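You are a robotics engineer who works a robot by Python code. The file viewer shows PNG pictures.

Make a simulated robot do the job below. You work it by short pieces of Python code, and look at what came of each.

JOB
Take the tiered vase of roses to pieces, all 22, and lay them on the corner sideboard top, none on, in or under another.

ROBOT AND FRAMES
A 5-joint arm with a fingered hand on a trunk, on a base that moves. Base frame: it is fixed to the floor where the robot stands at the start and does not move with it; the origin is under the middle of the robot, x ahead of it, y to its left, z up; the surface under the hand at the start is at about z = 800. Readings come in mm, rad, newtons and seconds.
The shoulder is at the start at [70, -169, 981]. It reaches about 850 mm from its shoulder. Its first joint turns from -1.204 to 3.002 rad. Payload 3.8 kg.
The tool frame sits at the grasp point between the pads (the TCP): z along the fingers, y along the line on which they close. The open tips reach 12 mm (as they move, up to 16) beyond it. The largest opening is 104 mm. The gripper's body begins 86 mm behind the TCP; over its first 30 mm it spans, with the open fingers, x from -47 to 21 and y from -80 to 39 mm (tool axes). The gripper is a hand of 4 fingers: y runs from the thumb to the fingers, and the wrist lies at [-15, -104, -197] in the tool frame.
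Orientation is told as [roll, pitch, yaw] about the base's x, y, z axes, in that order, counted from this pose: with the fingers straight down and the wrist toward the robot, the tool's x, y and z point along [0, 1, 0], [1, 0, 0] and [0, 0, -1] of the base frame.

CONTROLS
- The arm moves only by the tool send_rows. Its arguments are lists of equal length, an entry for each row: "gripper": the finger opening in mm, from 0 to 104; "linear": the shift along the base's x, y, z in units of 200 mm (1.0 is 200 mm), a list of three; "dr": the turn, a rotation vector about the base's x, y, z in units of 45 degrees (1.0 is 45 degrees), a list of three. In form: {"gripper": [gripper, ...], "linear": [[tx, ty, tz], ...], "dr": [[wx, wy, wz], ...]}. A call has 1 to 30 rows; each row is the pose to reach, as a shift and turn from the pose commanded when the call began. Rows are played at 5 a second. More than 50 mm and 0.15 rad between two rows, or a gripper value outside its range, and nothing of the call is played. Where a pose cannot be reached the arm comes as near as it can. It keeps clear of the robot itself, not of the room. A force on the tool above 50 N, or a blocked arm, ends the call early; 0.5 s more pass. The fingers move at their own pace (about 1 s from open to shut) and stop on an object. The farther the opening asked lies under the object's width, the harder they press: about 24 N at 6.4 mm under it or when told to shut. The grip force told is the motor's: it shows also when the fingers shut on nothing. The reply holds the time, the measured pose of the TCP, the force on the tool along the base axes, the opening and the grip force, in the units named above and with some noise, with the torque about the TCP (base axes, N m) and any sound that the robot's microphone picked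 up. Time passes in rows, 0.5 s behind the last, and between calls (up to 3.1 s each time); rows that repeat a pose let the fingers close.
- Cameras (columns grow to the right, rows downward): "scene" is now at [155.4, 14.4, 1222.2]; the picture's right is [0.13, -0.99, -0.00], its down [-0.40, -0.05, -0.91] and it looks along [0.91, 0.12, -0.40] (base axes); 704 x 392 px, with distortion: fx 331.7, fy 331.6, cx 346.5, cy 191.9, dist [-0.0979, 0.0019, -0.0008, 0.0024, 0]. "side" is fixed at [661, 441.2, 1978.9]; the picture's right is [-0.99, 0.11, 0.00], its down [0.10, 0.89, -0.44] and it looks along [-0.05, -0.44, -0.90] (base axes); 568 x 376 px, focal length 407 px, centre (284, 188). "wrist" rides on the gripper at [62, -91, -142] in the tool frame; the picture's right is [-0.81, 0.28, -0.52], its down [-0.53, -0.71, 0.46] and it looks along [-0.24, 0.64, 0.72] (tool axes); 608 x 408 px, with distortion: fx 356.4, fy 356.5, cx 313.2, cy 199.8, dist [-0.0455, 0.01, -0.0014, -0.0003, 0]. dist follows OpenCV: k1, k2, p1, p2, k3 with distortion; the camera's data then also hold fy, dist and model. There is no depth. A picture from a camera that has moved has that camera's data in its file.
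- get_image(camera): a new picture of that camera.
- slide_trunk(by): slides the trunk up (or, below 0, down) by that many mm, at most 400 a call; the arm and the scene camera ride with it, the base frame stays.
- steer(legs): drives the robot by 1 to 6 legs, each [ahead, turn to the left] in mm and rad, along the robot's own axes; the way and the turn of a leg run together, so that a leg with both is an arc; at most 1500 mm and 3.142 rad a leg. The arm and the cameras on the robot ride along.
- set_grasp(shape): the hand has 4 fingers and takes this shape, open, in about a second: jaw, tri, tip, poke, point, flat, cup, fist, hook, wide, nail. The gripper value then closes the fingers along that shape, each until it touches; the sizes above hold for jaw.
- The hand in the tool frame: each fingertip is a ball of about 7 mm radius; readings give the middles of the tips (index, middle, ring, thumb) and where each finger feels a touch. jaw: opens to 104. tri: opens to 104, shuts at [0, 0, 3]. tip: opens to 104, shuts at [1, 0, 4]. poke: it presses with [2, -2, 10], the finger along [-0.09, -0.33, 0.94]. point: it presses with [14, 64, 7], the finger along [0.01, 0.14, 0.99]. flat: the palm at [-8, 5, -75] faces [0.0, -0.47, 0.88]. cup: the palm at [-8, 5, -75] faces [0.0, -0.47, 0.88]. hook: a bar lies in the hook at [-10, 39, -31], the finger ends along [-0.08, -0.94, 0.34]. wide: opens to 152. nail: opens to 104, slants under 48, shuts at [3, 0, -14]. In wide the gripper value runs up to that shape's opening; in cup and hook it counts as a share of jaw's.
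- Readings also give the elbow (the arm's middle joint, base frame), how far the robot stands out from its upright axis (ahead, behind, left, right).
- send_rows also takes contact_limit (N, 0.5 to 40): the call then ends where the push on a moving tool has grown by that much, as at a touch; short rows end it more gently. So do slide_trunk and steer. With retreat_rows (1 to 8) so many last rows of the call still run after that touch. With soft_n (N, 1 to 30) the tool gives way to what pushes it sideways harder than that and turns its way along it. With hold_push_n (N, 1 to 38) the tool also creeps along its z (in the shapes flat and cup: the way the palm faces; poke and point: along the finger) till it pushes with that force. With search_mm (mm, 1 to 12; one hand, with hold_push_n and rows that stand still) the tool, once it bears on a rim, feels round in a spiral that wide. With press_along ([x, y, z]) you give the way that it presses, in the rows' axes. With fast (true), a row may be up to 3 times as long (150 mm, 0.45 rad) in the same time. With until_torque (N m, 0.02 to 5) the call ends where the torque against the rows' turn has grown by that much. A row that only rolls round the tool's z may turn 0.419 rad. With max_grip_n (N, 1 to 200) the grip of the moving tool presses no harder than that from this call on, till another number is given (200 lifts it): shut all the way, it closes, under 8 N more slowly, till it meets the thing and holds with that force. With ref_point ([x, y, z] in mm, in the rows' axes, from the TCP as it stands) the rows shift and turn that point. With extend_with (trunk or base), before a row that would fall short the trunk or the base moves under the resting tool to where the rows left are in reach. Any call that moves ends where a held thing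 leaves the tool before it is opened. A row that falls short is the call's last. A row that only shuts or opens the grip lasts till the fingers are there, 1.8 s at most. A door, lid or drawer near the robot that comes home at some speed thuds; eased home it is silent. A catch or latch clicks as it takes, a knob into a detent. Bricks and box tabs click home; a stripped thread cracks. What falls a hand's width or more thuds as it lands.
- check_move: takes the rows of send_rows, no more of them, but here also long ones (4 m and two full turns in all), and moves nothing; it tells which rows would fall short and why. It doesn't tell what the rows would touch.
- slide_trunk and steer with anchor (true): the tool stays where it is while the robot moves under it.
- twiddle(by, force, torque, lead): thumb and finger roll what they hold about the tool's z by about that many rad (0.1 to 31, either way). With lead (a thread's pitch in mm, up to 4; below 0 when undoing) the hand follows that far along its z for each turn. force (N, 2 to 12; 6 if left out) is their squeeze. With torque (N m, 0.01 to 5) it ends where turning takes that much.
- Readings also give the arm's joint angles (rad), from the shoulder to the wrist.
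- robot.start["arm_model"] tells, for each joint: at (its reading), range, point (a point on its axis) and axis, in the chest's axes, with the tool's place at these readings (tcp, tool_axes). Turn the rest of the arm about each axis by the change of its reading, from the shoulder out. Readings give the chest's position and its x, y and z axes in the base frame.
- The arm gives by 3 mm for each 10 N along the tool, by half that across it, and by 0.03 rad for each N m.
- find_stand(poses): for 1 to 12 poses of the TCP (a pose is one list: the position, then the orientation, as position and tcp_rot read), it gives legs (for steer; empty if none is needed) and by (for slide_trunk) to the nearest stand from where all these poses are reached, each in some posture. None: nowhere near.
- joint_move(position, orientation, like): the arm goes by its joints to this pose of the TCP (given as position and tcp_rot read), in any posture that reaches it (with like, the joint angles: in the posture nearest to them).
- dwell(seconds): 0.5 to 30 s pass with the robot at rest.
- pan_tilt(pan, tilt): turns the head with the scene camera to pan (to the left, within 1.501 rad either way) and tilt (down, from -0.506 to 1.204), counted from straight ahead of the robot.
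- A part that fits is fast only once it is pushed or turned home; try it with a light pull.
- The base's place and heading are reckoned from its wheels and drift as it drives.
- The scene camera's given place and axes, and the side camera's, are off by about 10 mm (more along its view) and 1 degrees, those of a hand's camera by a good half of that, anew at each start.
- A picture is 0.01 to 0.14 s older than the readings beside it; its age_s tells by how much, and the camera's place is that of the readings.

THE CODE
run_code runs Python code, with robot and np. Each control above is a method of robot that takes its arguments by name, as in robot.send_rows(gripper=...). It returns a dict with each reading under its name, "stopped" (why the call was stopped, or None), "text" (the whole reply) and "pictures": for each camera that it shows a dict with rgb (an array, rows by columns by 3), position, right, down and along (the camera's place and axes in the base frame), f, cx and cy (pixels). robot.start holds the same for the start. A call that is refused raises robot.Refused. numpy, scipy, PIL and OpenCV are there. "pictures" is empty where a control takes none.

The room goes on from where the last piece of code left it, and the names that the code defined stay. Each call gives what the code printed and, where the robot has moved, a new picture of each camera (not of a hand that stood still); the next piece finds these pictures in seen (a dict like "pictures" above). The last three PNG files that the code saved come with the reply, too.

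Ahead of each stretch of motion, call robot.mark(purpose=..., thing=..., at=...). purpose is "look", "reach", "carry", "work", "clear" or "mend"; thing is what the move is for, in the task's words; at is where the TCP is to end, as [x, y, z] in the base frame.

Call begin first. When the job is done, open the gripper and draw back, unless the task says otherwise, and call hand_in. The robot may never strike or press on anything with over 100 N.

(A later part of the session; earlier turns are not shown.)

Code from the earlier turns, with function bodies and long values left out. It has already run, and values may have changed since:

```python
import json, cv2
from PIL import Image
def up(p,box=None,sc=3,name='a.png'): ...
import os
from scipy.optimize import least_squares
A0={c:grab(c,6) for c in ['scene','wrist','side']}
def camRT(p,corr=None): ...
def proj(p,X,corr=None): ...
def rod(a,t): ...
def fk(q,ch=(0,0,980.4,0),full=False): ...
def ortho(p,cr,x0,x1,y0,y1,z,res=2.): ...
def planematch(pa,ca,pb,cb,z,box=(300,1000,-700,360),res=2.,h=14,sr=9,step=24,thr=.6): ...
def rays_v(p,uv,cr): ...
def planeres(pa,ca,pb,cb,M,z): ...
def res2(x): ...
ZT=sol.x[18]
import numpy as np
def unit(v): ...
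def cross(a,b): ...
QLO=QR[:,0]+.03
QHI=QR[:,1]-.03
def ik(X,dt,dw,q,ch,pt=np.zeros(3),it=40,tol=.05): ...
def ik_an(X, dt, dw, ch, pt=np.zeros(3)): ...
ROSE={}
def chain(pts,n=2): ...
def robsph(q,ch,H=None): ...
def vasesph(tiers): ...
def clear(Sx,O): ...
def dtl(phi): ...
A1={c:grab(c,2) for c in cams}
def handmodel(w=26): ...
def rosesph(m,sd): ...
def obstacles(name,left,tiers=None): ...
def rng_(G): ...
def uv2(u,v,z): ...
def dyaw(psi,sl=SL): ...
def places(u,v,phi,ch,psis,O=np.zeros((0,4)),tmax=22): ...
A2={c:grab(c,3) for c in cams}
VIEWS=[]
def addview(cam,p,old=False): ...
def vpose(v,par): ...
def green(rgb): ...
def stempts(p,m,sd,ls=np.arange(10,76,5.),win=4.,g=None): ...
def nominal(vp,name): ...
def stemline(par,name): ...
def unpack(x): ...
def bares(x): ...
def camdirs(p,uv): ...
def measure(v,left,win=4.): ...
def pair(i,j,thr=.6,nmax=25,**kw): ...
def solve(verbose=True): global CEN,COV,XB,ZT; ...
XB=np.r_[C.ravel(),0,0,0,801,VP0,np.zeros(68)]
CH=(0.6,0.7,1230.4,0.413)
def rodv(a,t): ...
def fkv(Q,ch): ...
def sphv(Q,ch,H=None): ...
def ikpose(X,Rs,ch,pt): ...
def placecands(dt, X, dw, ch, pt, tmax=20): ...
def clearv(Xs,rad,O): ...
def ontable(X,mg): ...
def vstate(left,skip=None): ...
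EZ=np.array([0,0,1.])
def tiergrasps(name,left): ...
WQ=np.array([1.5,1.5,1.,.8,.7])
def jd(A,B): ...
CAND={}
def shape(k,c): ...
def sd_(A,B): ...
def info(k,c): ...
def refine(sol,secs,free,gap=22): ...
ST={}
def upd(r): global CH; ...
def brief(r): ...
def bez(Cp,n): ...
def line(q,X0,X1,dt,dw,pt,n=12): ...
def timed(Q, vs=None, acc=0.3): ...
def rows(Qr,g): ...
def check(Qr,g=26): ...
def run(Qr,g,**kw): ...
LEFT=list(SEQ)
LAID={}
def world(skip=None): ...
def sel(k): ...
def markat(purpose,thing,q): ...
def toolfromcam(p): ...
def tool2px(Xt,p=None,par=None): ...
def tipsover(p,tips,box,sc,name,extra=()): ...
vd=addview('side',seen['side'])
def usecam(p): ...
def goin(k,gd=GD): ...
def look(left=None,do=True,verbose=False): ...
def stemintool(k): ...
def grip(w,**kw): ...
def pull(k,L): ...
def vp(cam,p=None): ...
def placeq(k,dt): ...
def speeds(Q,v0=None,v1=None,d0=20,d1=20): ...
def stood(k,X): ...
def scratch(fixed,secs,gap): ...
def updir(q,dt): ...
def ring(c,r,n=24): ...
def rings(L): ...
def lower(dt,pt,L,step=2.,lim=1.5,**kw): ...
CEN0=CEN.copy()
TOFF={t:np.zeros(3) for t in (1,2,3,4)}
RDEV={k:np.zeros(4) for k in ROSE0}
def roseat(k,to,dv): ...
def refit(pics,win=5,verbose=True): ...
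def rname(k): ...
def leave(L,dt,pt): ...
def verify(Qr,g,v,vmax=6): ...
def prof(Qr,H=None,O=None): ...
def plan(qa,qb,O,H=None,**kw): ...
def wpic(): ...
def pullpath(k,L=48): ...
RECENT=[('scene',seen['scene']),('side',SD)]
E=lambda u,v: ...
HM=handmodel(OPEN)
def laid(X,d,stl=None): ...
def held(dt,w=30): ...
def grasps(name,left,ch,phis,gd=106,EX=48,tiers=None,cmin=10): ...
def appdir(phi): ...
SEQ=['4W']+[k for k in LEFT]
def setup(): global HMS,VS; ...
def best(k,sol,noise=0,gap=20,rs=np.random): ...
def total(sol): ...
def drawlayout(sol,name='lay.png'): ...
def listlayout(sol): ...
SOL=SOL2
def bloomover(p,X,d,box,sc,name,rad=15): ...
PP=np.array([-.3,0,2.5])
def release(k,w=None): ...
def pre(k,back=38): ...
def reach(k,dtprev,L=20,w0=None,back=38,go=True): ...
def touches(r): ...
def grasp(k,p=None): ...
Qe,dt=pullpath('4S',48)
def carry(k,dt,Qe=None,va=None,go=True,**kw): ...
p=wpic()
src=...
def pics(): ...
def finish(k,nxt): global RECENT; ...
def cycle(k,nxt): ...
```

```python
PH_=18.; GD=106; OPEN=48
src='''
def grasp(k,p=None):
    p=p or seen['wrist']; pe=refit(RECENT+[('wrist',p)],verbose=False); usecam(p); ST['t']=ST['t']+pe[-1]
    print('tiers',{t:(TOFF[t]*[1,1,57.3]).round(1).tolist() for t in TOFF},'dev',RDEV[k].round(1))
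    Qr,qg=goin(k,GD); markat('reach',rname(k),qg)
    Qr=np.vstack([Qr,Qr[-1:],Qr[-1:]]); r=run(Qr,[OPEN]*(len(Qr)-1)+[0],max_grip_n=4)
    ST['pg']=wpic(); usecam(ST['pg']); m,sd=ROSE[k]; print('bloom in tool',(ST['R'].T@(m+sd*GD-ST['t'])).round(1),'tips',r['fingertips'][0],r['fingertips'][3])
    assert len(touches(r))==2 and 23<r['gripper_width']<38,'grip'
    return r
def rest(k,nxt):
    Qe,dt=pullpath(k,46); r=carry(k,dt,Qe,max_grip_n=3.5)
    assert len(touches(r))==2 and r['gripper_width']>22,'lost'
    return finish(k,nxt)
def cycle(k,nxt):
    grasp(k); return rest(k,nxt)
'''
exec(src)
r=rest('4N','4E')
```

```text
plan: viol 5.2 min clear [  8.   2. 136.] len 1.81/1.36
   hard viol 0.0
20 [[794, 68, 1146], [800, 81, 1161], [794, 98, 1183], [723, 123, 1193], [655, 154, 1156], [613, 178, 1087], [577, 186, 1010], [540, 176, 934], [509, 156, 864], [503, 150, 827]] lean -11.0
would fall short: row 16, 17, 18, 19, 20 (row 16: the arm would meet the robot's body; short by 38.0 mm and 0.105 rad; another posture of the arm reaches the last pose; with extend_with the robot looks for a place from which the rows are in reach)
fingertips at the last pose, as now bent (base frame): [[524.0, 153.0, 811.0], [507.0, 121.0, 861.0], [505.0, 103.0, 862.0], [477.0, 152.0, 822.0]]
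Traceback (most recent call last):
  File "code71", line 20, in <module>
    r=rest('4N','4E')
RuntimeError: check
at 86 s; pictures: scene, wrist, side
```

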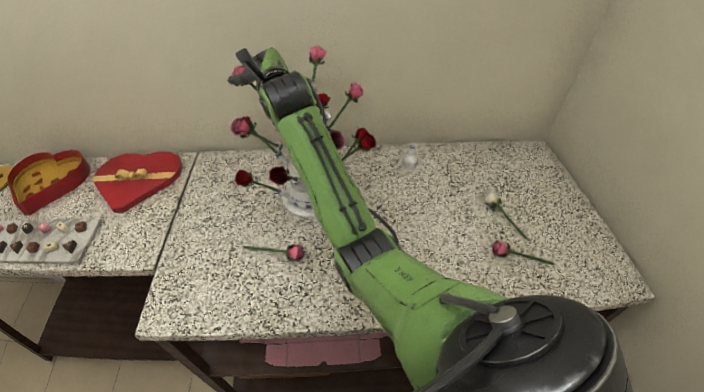

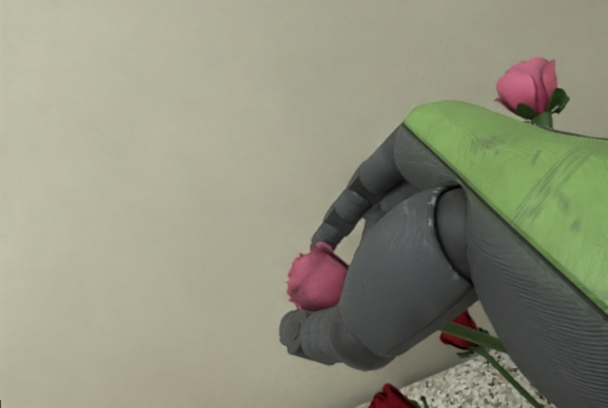

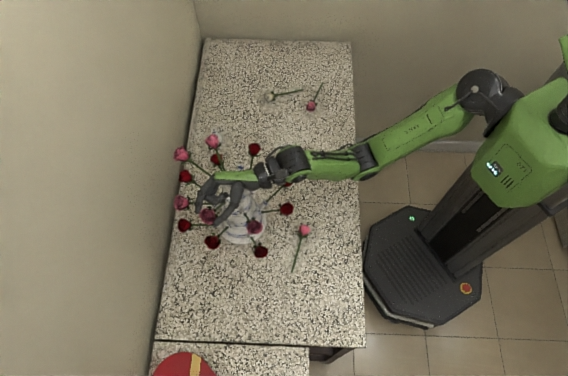

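```python
import re
lim={}
for q1 in (-.4,-.2,0,.15,.3,.45,.6,.75,.9):
    qs=np.array([q1,.35,np.clip(2.1-1.3*q1,.8,2.3),-1.3,.3]); Qa=ST['q']+(qs-ST['q'])*np.linspace(0,1,7)[1:,None]
    q2s=np.linspace(.32,-.37,24); Qb=np.tile(qs,(24,1)); Qb[:,1]=q2s
    tx=robot.check_move(**rows(np.vstack([Qa,Qb]),0))['text'].split('\n')[0]
    m_=re.search(r'row (\d+)',tx); lim[q1]=q2s[int(m_.group(1))-7] if m_ and 'short' in tx else None
    print(q1,lim[q1],tx[:150])
```

```text
-0.4 0.020000000000000018 would fall short: row 17, 18, 19, 20, 21, 22, 23, 24, 25, 26, 27, 28, 29, 30 (row 17: the arm would meet the robot's body; short by 5.0 mm and 0.017 r
-0.2 -0.19 would fall short: row 24, 25, 26, 27, 28, 29, 30 (row 24: the arm would meet the robot's body; short by 6.0 mm and 0.017 rad; no clear posture reaches
0 -0.19 would fall short: row 24, 25, 26, 27, 28, 29, 30 (row 24: the arm would meet the robot's body; short by 6.0 mm and 0.017 rad; no clear posture reaches
0.15 -0.19 would fall short: row 24, 25, 26, 27, 28, 29, 30 (row 24: the arm would meet the robot's body; short by 9.0 mm and 0.017 rad; no clear posture reaches
0.3 -0.19 would fall short: row 24, 25, 26, 27, 28, 29, 30 (row 24: the arm would meet the robot's body; short by 13.0 mm and 0.017 rad; no clear posture reache
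0.45 -0.22000000000000003 would fall short: row 25, 26, 27, 28, 29, 30 (row 25: the arm would meet the robot's body; short by 8.0 mm and 0.017 rad; no clear posture reaches the
0.6 -0.27999999999999997 would fall short: row 27, 28, 29, 30 (row 27: the arm would meet the robot's body; short by 17.0 mm and 0.035 rad; no clear posture reaches the last p
0.75 -0.31 would fall short: row 28, 29, 30 (row 28: the arm would meet the robot's body; short by 10.0 mm and 0.017 rad; no clear posture reaches the last pose 
0.9 -0.3399999999999999 would fall short: row 29, 30 (row 29: the arm would meet the robot's body; short by 5.0 mm and 0.017 rad; no clear posture reaches the last pose from
at 86 s; pictures: scene, wrist, side
```

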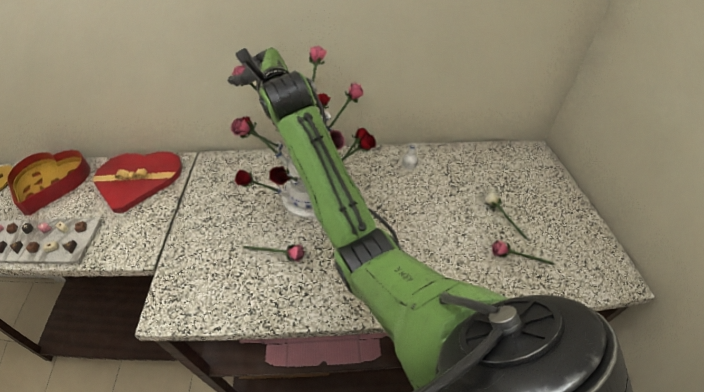

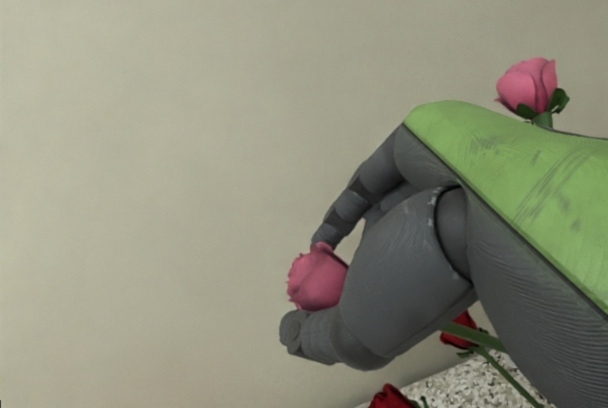

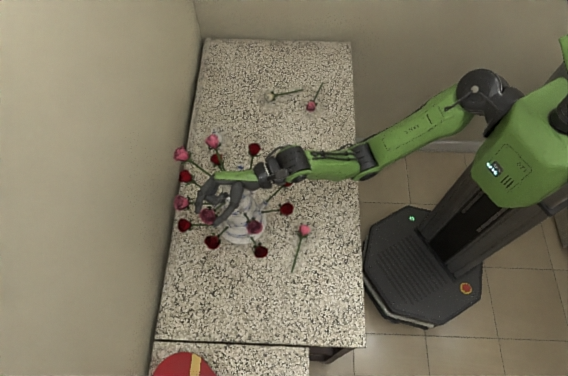

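```python
def q2min(q1): return np.interp(q1,[-.4,-.2,.3,.45,.6,.75,.9],[.06,-.16,-.16,-.19,-.25,-.28,-.31])
src='''
def _plan(qa,qb,O,H=None,M=35,va=None,vb=None,n=28,slope=.45,ta=.1,tb=.2,verbose=True):
    H=HM if H is None else H
    Xe,rad=sphv(np.array([qa,qb]),CH,H); ce=np.stack(clearv(Xe,rad,O),-1); Mv=np.array([M,M+10,M+5]); sl=np.array([slope,.7,slope])
    base=qa+(qb-qa)*np.linspace(0,1,6)[:,None]
    def path(x):
        Cp=base.copy(); Cp[1:5]+=x.reshape(4,5); return bez(Cp,n),Cp
    def viol(Q):
        Xs,_=sphv(Q,CH,H); c=np.stack(clearv(Xs,rad,O),-1)
        mg=np.minimum(Mv,np.minimum(ce[0]-1+sl*np.linalg.norm(Xs-Xe[0],axis=2)[...,None],ce[1]-1+sl*np.linalg.norm(Xs-Xe[1],axis=2)[...,None]))
        return np.maximum(mg-c,0),c,Xs
    def f(x):
        Q,Cp=path(x); v,c,Xs=viol(Q); d=np.diff(Q,axis=0)*WQ; p=np.diff(Xs[:,0],axis=0)/250
        r=[d.ravel()*np.sqrt(n),p.ravel()*np.sqrt(n),np.diff(d,axis=0).ravel()*n**1.5*.06,np.diff(p,axis=0).ravel()*n**1.5*.06,np.sqrt((v**2).sum((1,2))+1e-6)*.12,
           30*np.maximum(QLO+.03-Q[1:-1],0).ravel(),30*np.maximum(Q[1:-1]-QHI+.03,0).ravel(),40*np.maximum(q2min(Q[:,0])+.03-Q[:,1],0),20*np.maximum(.33-Q[:,2],0)]
        for vv,dd,tm in ((va,Cp[1]-Cp[0],ta),(vb,Cp[5]-Cp[4],tb)):
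            if vv is not None:
                u=unit(vv*WQ); dd=dd*WQ; a=max(dd@u,tm); r.append(12*(dd-u*a))
        return np.concatenate(r)
    bst=None
    for init in range(4):
        x0=np.zeros((4,5))
        if init:
            for k in range(4):
                t,R,P,A=fk(base[k+1],CH,True); J=np.cross(A,t-P).T
                x0[k]=np.linalg.pinv(J/WQ)@np.array([[0,0,150],[-120,0,80],[-60,0,280]][init-1])/WQ
        so=least_squares(f,x0.ravel(),max_nfev=40)
        if bst is None or so.cost<bst.cost: bst=so
    Q=bez(path(bst.x)[1],80); v,c,_=viol(Q)
    if verbose: print('plan: viol %.1f'%v.max(),'min clear',c.min((0,1)).round(0),'len %.2f/%.2f'%(jd(Q[1:],Q[:-1]).sum(),jd(qa,qb)))
    return Q,v.max()
'''
exec(src)
if '4N' not in LEFT: LEFT.insert(0,'4N')
print(SEQ,LEFT)
gi=CAND['4N']['gi'][SOL['4N']]; CAND['4N']['pen']=CAND['4N']['pen']+50*(CAND['4N']['gi']!=gi)
for k in SEQ:
    Qk=CAND[k]['Q']; CAND[k]['pen']=CAND[k]['pen']+50*(Qk[:,1]<q2min(Qk[:,0])+.06)
setup(); SOL={k:SOL[k] for k in SEQ}
SOL,T=refine(SOL,90,SEQ,gap=22); print(T); drawlayout(SOL); listlayout(SOL)
```

```text
['4N', '4E', 'T4', '3SW', '3NW', '3SE', '3NE', 'T3', '2W', '2S', '2N', '2E', 'T2', '1SW', '1NW', '1SE', '1NE'] ['4N', '4E', 'T4', '3SW', '3NW', '3SE', '3NE', 'T3', '2W', '2S', '2N', '2E', 'T2', '1SW', '1NW', '1SE', '1NE']
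50.63845688125725
4N 20 43 [ 0.71  0.24  1.63 -0.98  1.38] [ 0.14 -0.09  1.93 -1.47  0.67] [510. 125. 818.] 1.34 -11
4E 175 34 [ 1.14  0.35  1.12 -1.34 -1.16] [ 0.53 -0.16  1.41 -1.44 -0.65] [591. 173. 818.] 1.58 -9
T4 (np.int64(13), -13) 17 [ 0.87  0.31  1.46 -1.7  -0.06] [ 0.75 -0.11  1.02 -1.09 -0.5 ] [689. 201. 830.] 0.98 0
3SW -180 35 [-0.08  0.79  1.58  0.97 -1.11] [-0.26  0.38  2.28 -1.3   0.4 ] [479. -77. 818.] 2.51 7
3NW 0 38 [ 0.33  0.21  1.94 -0.71  1.04] [ 0.05  0.43  2.03 -1.8   1.21] [ 533. -121.  818.] 1.07 -8
3SE -15 33 [ 0.75  0.56  1.58 -1.74  2.52] [ 0.56  0.71  0.95 -1.88  1.63] [ 616. -365.  818.] 0.93 -2
3NE 25 30 [ 0.79  0.33  1.27 -0.9   1.91] [ 0.26  0.13  1.69 -1.23  1.04] [633.  57. 818.] 1.38 -5
T3 (np.int64(340), 9) 17 [ 0.72  0.34  1.47 -1.6   0.67] [ 0.63  0.79  0.75 -1.28  1.46] [ 716. -436.  830.] 1.18 0
2W -30 62 [-0.07  0.5   2.13 -0.46  1.1 ] [-0.38  0.8   2.14 -1.06  0.47] [ 533. -194.  818.] 0.89 8
2S -40 71 [-0.06  0.98  1.31  0.62  2.41] [ 0.22  1.02  0.6  -0.66  0.65] [ 607. -655.  818.] 1.89 12
2N 0 72 [ 0.74  0.18  1.36 -1.07  1.16] [ 0.48  0.8   0.91 -1.8   2.01] [ 603. -448.  818.] 1.46 5
2E 0 19 [ 0.85  0.44  1.11 -1.2   2.13] [ 0.57  0.92  0.5  -1.03  1.4 ] [ 658. -566.  818.] 1.16 7
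T2 (np.int64(13), -13) 18 [ 0.67  0.29  1.36 -1.4   0.01] [ 0.49  0.6   1.23 -1.35  0.55] [ 719. -259.  830.] 0.67 0
1SW -30 50 [-0.2   0.81  1.48  0.72  1.68] [-0.11  0.67  2.05 -1.85  0.76] [ 489. -248.  818.] 2.36 -6
1NW -25 91 [ 0.41  0.09  1.76 -1.09  0.59] [ 0.26  0.45  1.71 -1.6   0.23] [ 612. -158.  818.] 0.82 -9
1SE -170 83 [ 0.64  0.52  1.33 -1.2  -0.33] [ 0.87  0.14  0.68 -0.82  0.25] [793.  69. 818.] 1.02 5
1NE 145 26 [ 0.79  0.19  0.8  -0.31 -1.91] [ 0.31  1.01  0.51 -1.32  0.85] [ 475. -647.  818.] 2.67 4
at 86 s; pictures: lay.png
```

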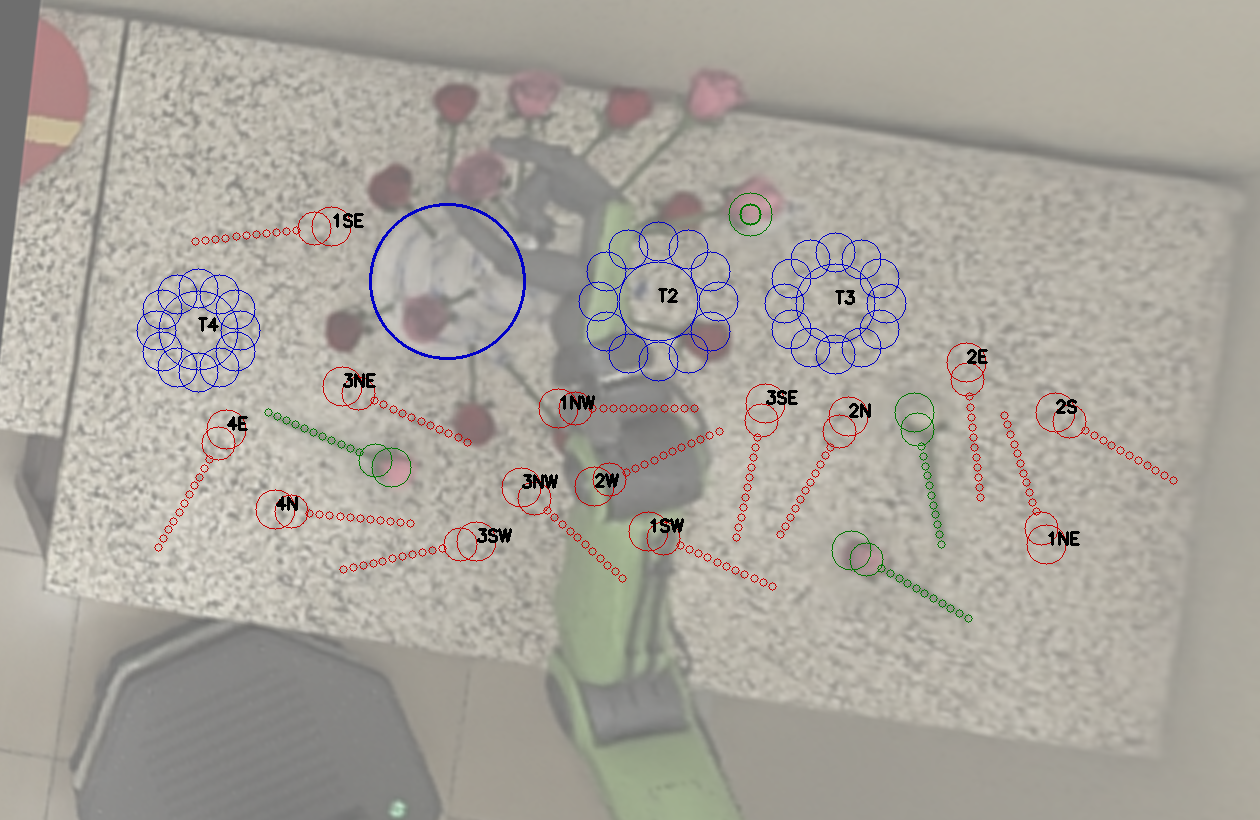

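```python
r=rest('4N','4E')
```

```text
plan: viol 2.4 min clear [  8.   2. 136.] len 1.86/1.33
   hard viol 0.0
20 [[794, 68, 1145], [800, 81, 1161], [796, 97, 1182], [730, 116, 1191], [659, 140, 1156], [615, 159, 1087], [583, 164, 1009], [548, 152, 933], [518, 131, 863], [511, 124, 827]] lean -12.0
t 90.4 pos [509.3, 124.8, 819.4] F [-0.1, -0.1, 2.4] w 29.4 gf 3.1 stop None chest [  -1.1      0.1   1230.8      0.413] fit [ 0.1 -0.1 -0.   0.3  0.1  0.2]
   > touch: [[0.9, 16.7, 3.5], -, -, [0.7, -20.0, 5.6]]
   > joints allow a turn about the tool's z of: [0.0, 0.0]
pinch height 16.4 tips [-0.1, 21.9, 3.9] [0.5, -26.2, 3.7]
t 91.9 pos [510.8, 126.9, 819.2] F [0.9, 0.0, 0.6] w 45.2 gf 0.0 stop None chest [  -0.5      0.6   1231.7      0.413] fit [ 0. -0. -0.  0.  0.  0.]
   > mean force: [-0.27, 0.02, 0.6]
   > joints allow a turn about the tool's z of: [0.0, 0.0]
   tips [-0.1, 29.7, 3.5] [-0.2, -30.6, 2.8]
plan: viol 1.5 min clear [ 5. 22. 91.] len 2.58/2.13
   hard viol 0.0
19 [[510, 126, 827], [514, 126, 877], [528, 118, 939], [545, 100, 988], [570, 72, 1033], [611, 32, 1077], [672, -12, 1119], [744, -46, 1153], [808, -68, 1167], [829, -79, 1160]]
t 96.2 pos [830.1, -79.8, 1158.8] F [-0.3, 1.1, 0.7] w 46.4 gf 0.1 stop None chest [  -0.4      0.5   1231.7      0.413] fit [-0.  -0.2 -0.   0.4  0.   0.5]
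   > joints allow a turn about the tool's z of: [0.0, 0.0]
aim [ 829.3  -79.1 1160. ]
at 96 s; pictures: scene, wrist, side
```

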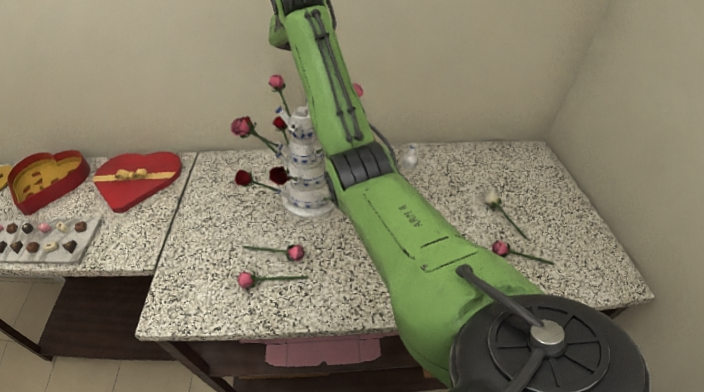

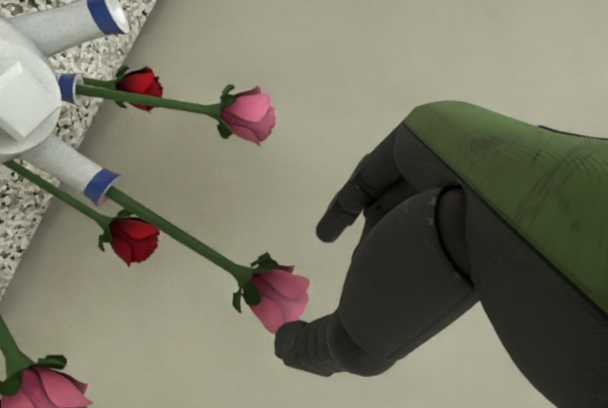

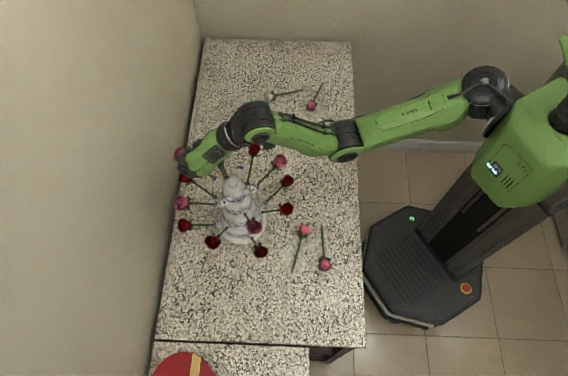

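```python
PH_=19.; W4E=seen['wrist']; W4S=ST['pg']
r=cycle('4E',None)
```

```text
tiers {1: [0.3, -0.0, -0.1], 2: [0.5, 0.0, -0.1], 3: [-0.2, 0.1, 0.4], 4: [-0.3, 0.2, 0.6]} dev [ 0.   0.   0.  -0.1]
t 99.0 pos [852.1, -101.9, 1137.7] F [-0.3, -0.5, -0.4] w 33.3 gf 4.2 stop None chest [  -0.4      0.5   1231.7      0.413] fit [-0.  -0.1 -0.   0.2  0.   0.3]
   > mean force: [-0.08, -0.24, 0.04]
   > touch: [[-2.4, 18.1, 3.1], -, -, [-1.3, -18.9, 1.3]]
   > joints allow a turn about the tool's z of: [0.0, 0.0]
bloom in tool [0.  2.  1.3] tips [-0.7, 22.9, 4.5] [0.0, -25.2, 3.1]
plan: viol 1.7 min clear [ 7.  3. 40.] len 1.72/1.56
   hard viol 0.0
23 [[854, -104, 1143], [864, -109, 1156], [874, -114, 1168], [878, -76, 1181], [860, 5, 1166], [830, 76, 1131], [791, 131, 1079], [745, 166, 1017], [691, 182, 953], [634, 182, 890], [596, 175, 841], [590, 174, 822]] lean -8.0
t 104.0 pos [589.6, 174.7, 822.1] F [0.3, -0.3, 0.3] w 29.5 gf 3.9 stop None chest [  -0.4      0.6   1231.7      0.413] fit [ 0.  -0.1 -0.   0.2  0.1  0.1]
   > touch: [[-1.1, 17.8, 2.8], -, -, [-0.9, -18.9, 2.7]]
   > joints allow a turn about the tool's z of: [0.0, 0.0]
pinch height 19.0 tips [0.5, 23.0, 3.3] [0.3, -25.2, 3.9]
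t 105.1 pos [589.9, 175.6, 822.7] F [-0.2, 0.1, -0.3] w 43.0 gf 0.0 stop None chest [  -0.5      0.6   1231.7      0.413] fit [ 0.  -0.  -0.   0.1  0.1  0.1]
   > mean force: [-0.06, 0.07, -0.18]
   > joints allow a turn about the tool's z of: [0.0, 0.0]
   tips [-0.2, 30.9, 4.3] [0.2, -31.2, 4.2]
at 105 s; pictures: scene, wrist, side
```

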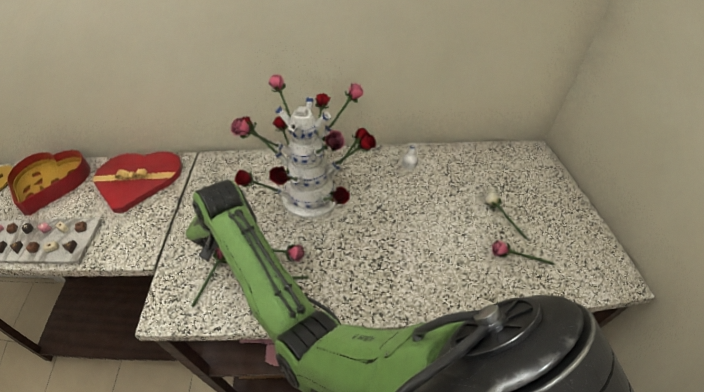

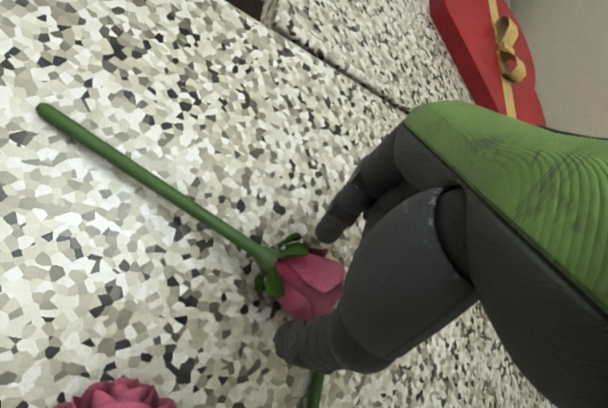

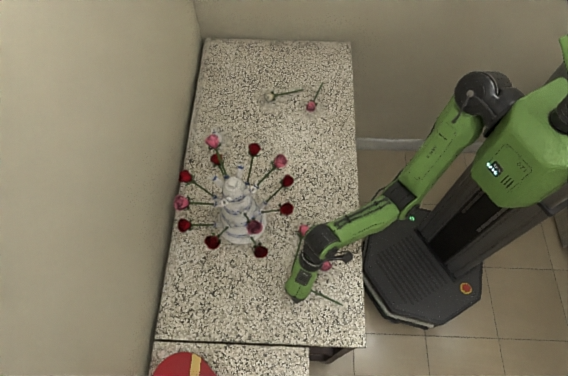

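```python
fs=sorted(os.listdir('pics')); print(len(fs),fs[-12:])
print([f for f in fs if 'wrist' in f])
im=Image.open('pics/'+[f for f in fs if 'wrist' in f][-1]); print(im.info)
```

```text
340 ['159_wrist.json', '159_wrist.png', '160_scene.json', '160_scene.png', '161_side.json', '161_side.png', '162_scene.json', '162_scene.png', '162_side.json', '162_side.png', '162_wrist.json', '162_wrist.png']
['000_wrist.json', '000_wrist.png', '001_wrist.json', '001_wrist.png', '008_wrist.json', '008_wrist.png', '009_wrist.json', '009_wrist.png', '010_wrist.json', '010_wrist.png', '011_wrist.json', '011_wrist.png', '012_wrist.json', '012_wrist.png', '013_wrist.json', '013_wrist.png', '023_wrist.json', '023_wrist.png', '024_wrist.json', '024_wrist.png', '027_wrist.json', '027_wrist.png', '031_wrist.json', '031_wrist.png', '035_wrist.json', '035_wrist.png', '036_wrist.json', '036_wrist.png', '037_wrist.json', '037_wrist.png', '042_wrist.json', '042_wrist.png', '044_wrist.json', '044_wrist.png', '046_wrist.json', '046_wrist.png', '047_wrist.json', '047_wrist.png', '049_wrist.json', '049_wrist.png', '050_wrist.json', '050_wrist.png', '052_wrist.json', '052_wrist.png', '054_wrist.json', '054_wrist.png', '056_wrist.json', '056_wrist.png', '058_wrist.json', '058_wrist.png', '061_wrist.json', '061_wrist.png', '063_wrist.json', '063_wrist.png', '066_wrist.json', '066_wrist.png', '068_wrist.json', '068_wrist.png', '070_wrist.json', '070_wrist.png', '076_wrist.json', '076_wrist.png', '078_wrist.json', '078_wrist.png', '080_wrist.json', '080_wrist.png', '083_wrist.json', '083_wrist.png', '085_wrist.json', '085_wrist.png', '087_wrist.json', '087_wrist.png', '089_wrist.json', '089_wrist.png', '091_wrist.json', '091_wrist.png', '094_wrist.json', '094_wrist.png', '101_wrist.json', '101_wrist.png',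 '104_wrist.json', '104_wrist.png', '107_wrist.json', '107_wrist.png', '109_wrist.json', '109_wrist.png', '112_wrist.json', '112_wrist.png', '114_wrist.json', '114_wrist.png', '115_wrist.json', '115_wrist.png', '117_wrist.json', '117_wrist.png', '118_wrist.json', '118_wrist.png', '121_wrist.json', '121_wrist.png', '122_wrist.json', '122_wrist.png', '124_wrist.json', '124_wrist.png', '129_wrist.json', '129_wrist.png', '131_wrist.json', '131_wrist.png', '132_wrist.json', '132_wrist.png', '134_wrist.json', '134_wrist.png', '144_wrist.json', '144_wrist.png', '148_wrist.json', '148_wrist.png', '153_wrist.json', '153_wrist.png', '155_wrist.json', '155_wrist.png', '159_wrist.json', '159_wrist.png', '162_wrist.json', '162_wrist.png']
{}
at 105 s; pictures: none, as the robot has not moved
```

```python
def load(n,cam='wrist'):
    d=json.load(open('pics/%03d_%s.json'%(n,cam))); p={k:(np.array(v) if isinstance(v,list) else v) for k,v in d.items()}
    p['rgb']=np.array(Image.open('pics/%03d_%s.png'%(n,cam)).convert('RGB')); return p
print({k:v for k,v in load(115).items() if k!='rgb'})
def side_ortho(p,z0=980,z1=1085,w=70,sc=8,c=None):
    # picture resampled on the vertical plane through the vase axis that faces the camera
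    c=CEN0 if c is None else c
    t=p['position']; e=unit([-(c[1]-t[1]),c[0]-t[0],0]); xs=np.arange(w,-w,-1/sc); zs=np.arange(z1,z0,-1/sc)
    G=np.r_[c,0]+xs[None,:,None]*e+zs[:,None,None]*EZ; uv=proj(p,G).astype(np.float32)
    im=cv2.remap(p['rgb'],uv[...,0],uv[...,1],cv2.INTER_CUBIC)
    for z in range(int(np.ceil(z0/10)*10),z1,10):
        y=int((z1-z)*sc); cv2.line(im,(0,y),(12,y),(255,0,0),1); cv2.putText(im,str(z),(14,y+4),0,.4,(255,0,0),1)
        for x in range(-w+10,w,10): cv2.circle(im,(int((w-x)*sc),y),1,(255,0,0),-1)
    print('elev',np.degrees(np.arctan2(t[2]-1040,np.hypot(*(t[:2]-c)))),'az',np.degrees(np.arctan2(*(t[:2]-c)[::-1]))); return im
Image.fromarray(side_ortho(vp('wrist',load(115)))).save('a.png')
Image.fromarray(side_ortho(vp('wrist',load(89)))).save('b.png')
Image.fromarray(side_ortho(vp('scene',A0['scene']) if False else vpose(VIEWS[0],unpack(XB)),790,1085,90,4)).save('c.png')
```

```text
{'position': array([ 534.6,  -66. , 1177.7]), 'right': array([-0.0704, -0.5037,  0.861 ]), 'down': array([-0.4083, -0.773 , -0.4856]), 'along': array([ 0.9102, -0.3857, -0.1512]), 'f': 356.4, 'cx': 313.2, 'cy': 199.8, 'fy': 356.5, 'dist': array([-0.0455,  0.01  , -0.0014, -0.0003,  0.    ]), 'model': 'radial', 'age_s': 0.044}
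elev 34.96006562943542 az -174.28142204579865
elev 26.103447312989054 az 170.87981359410696
elev 17.53054238327925 az 175.46525798853148
at 105 s; pictures: a.png, b.png, c.png
```

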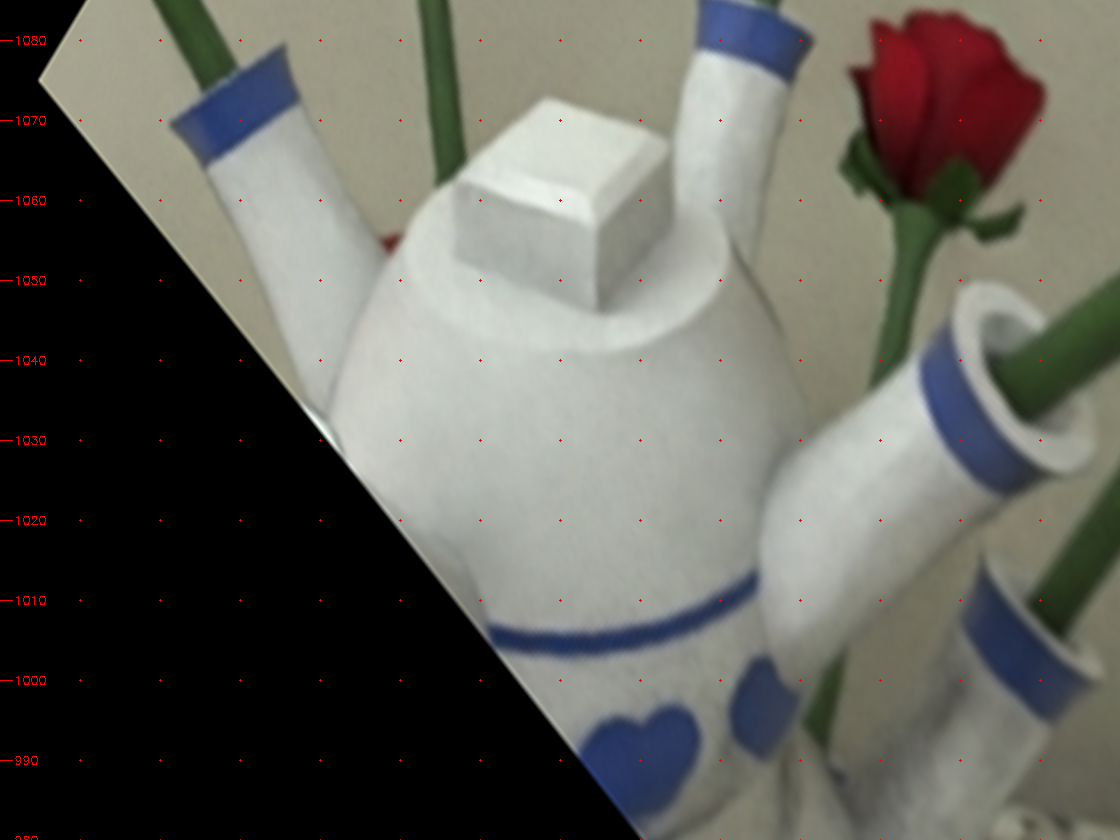

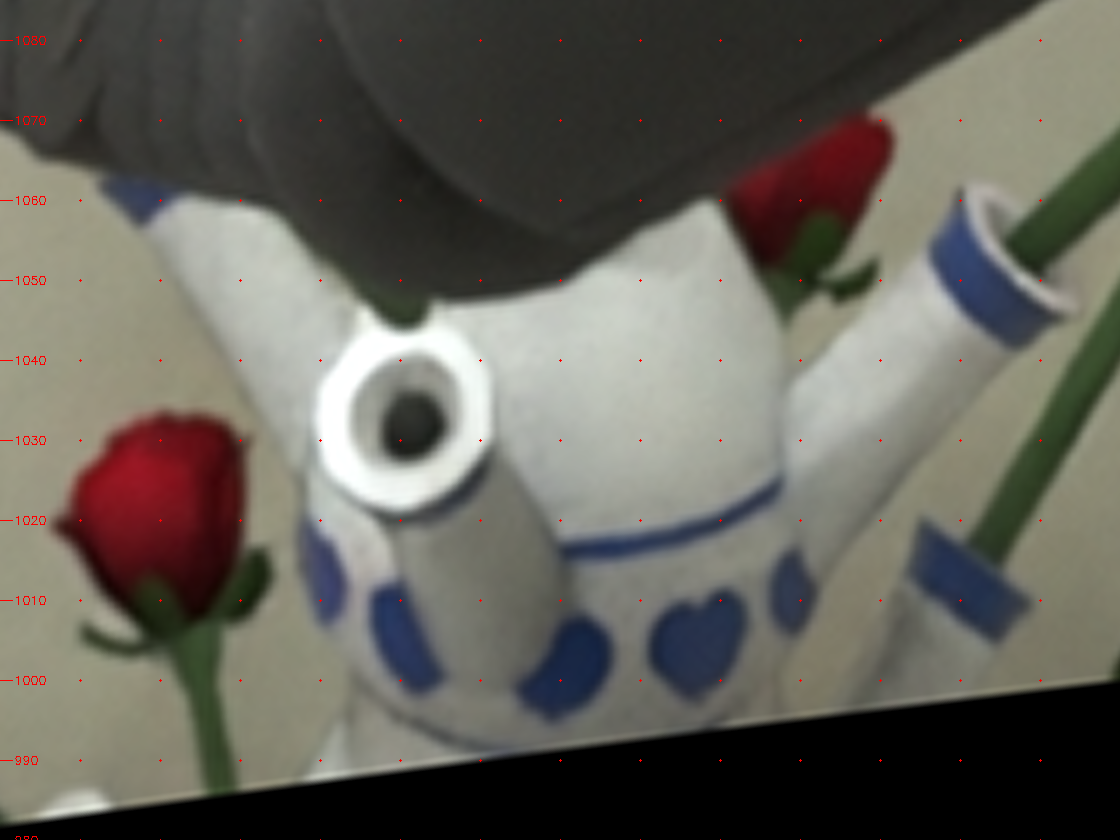

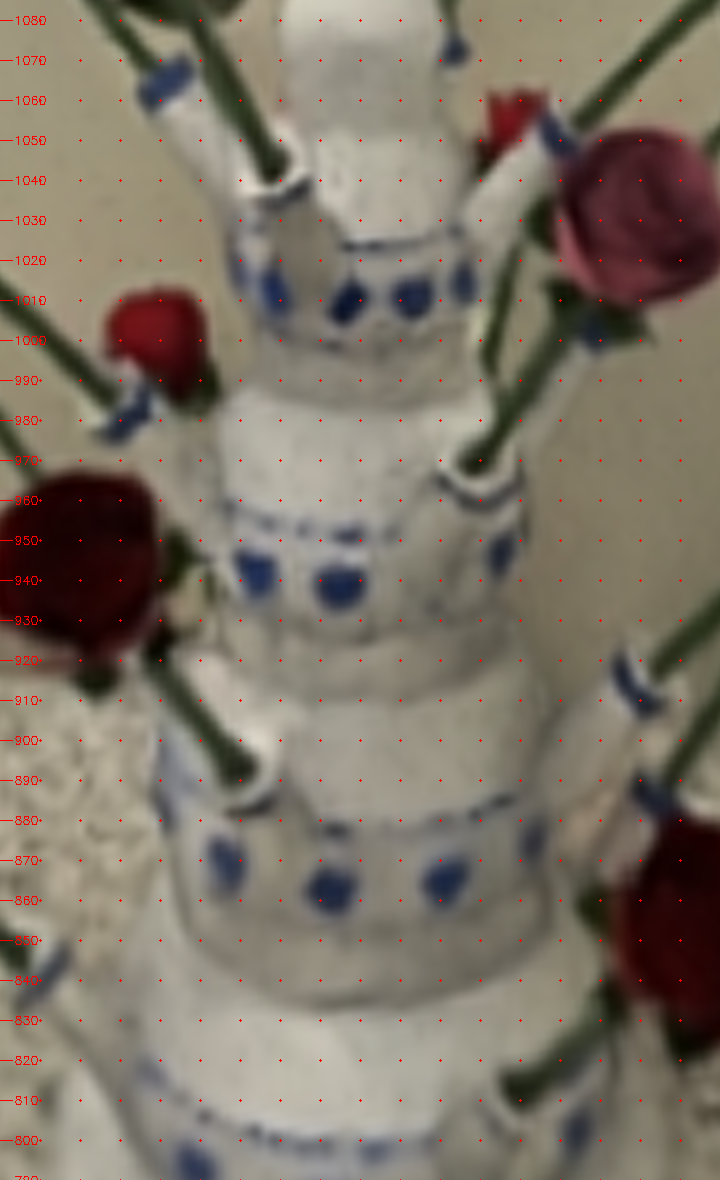

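```python
def handover(p,t,R,H,box,sc,name,idx=None):
    im=np.array(up(p,box,sc,name)).astype(np.float32); im=(255*(im/255)**.55).astype(np.uint8); Rc,tc=camRT(p)
    for i,h in enumerate(H):
        if idx is not None and i not in idx: continue
        X=R@h[:3]+t; c=(proj(p,X)+.5-box[:2])*sc
        cv2.circle(im,(int(c[0]),int(c[1])),int(h[3]*p['f']/((X-tc)@Rc[2])*sc),[(0,255,255),(255,255,0),(0,255,0),(255,0,255),(255,255,255)][min(i//7,4)],1)
    Image.fromarray(im).save(name)
par=unpack(XB)
t_,R_=toolfromcam(A1['wrist']); Rz=rod([0,0,1],par['o'][2]); t1_,R1_=Rz@t_+np.r_[par['o'][:2],0],Rz@R_
handover(vp('side',A1['side']),t1_,R1_,handmodel(104),(255,45,330,110),14,'a.png',range(28))
t_,R_=toolfromcam(VIEWS[5]['p']); handover(vp('side',vd['p']),t_,R_,handmodel(26),(225,100,290,165),14,'b.png',range(28))
t_,R_=toolfromcam(A2['wrist']); handover(vp('side',A2['side']),t_,R_,handmodel(104),(255,55,365,155),9,'c.png',range(28))
```

```text
at 105 s; pictures: a.png, b.png, c.png
```

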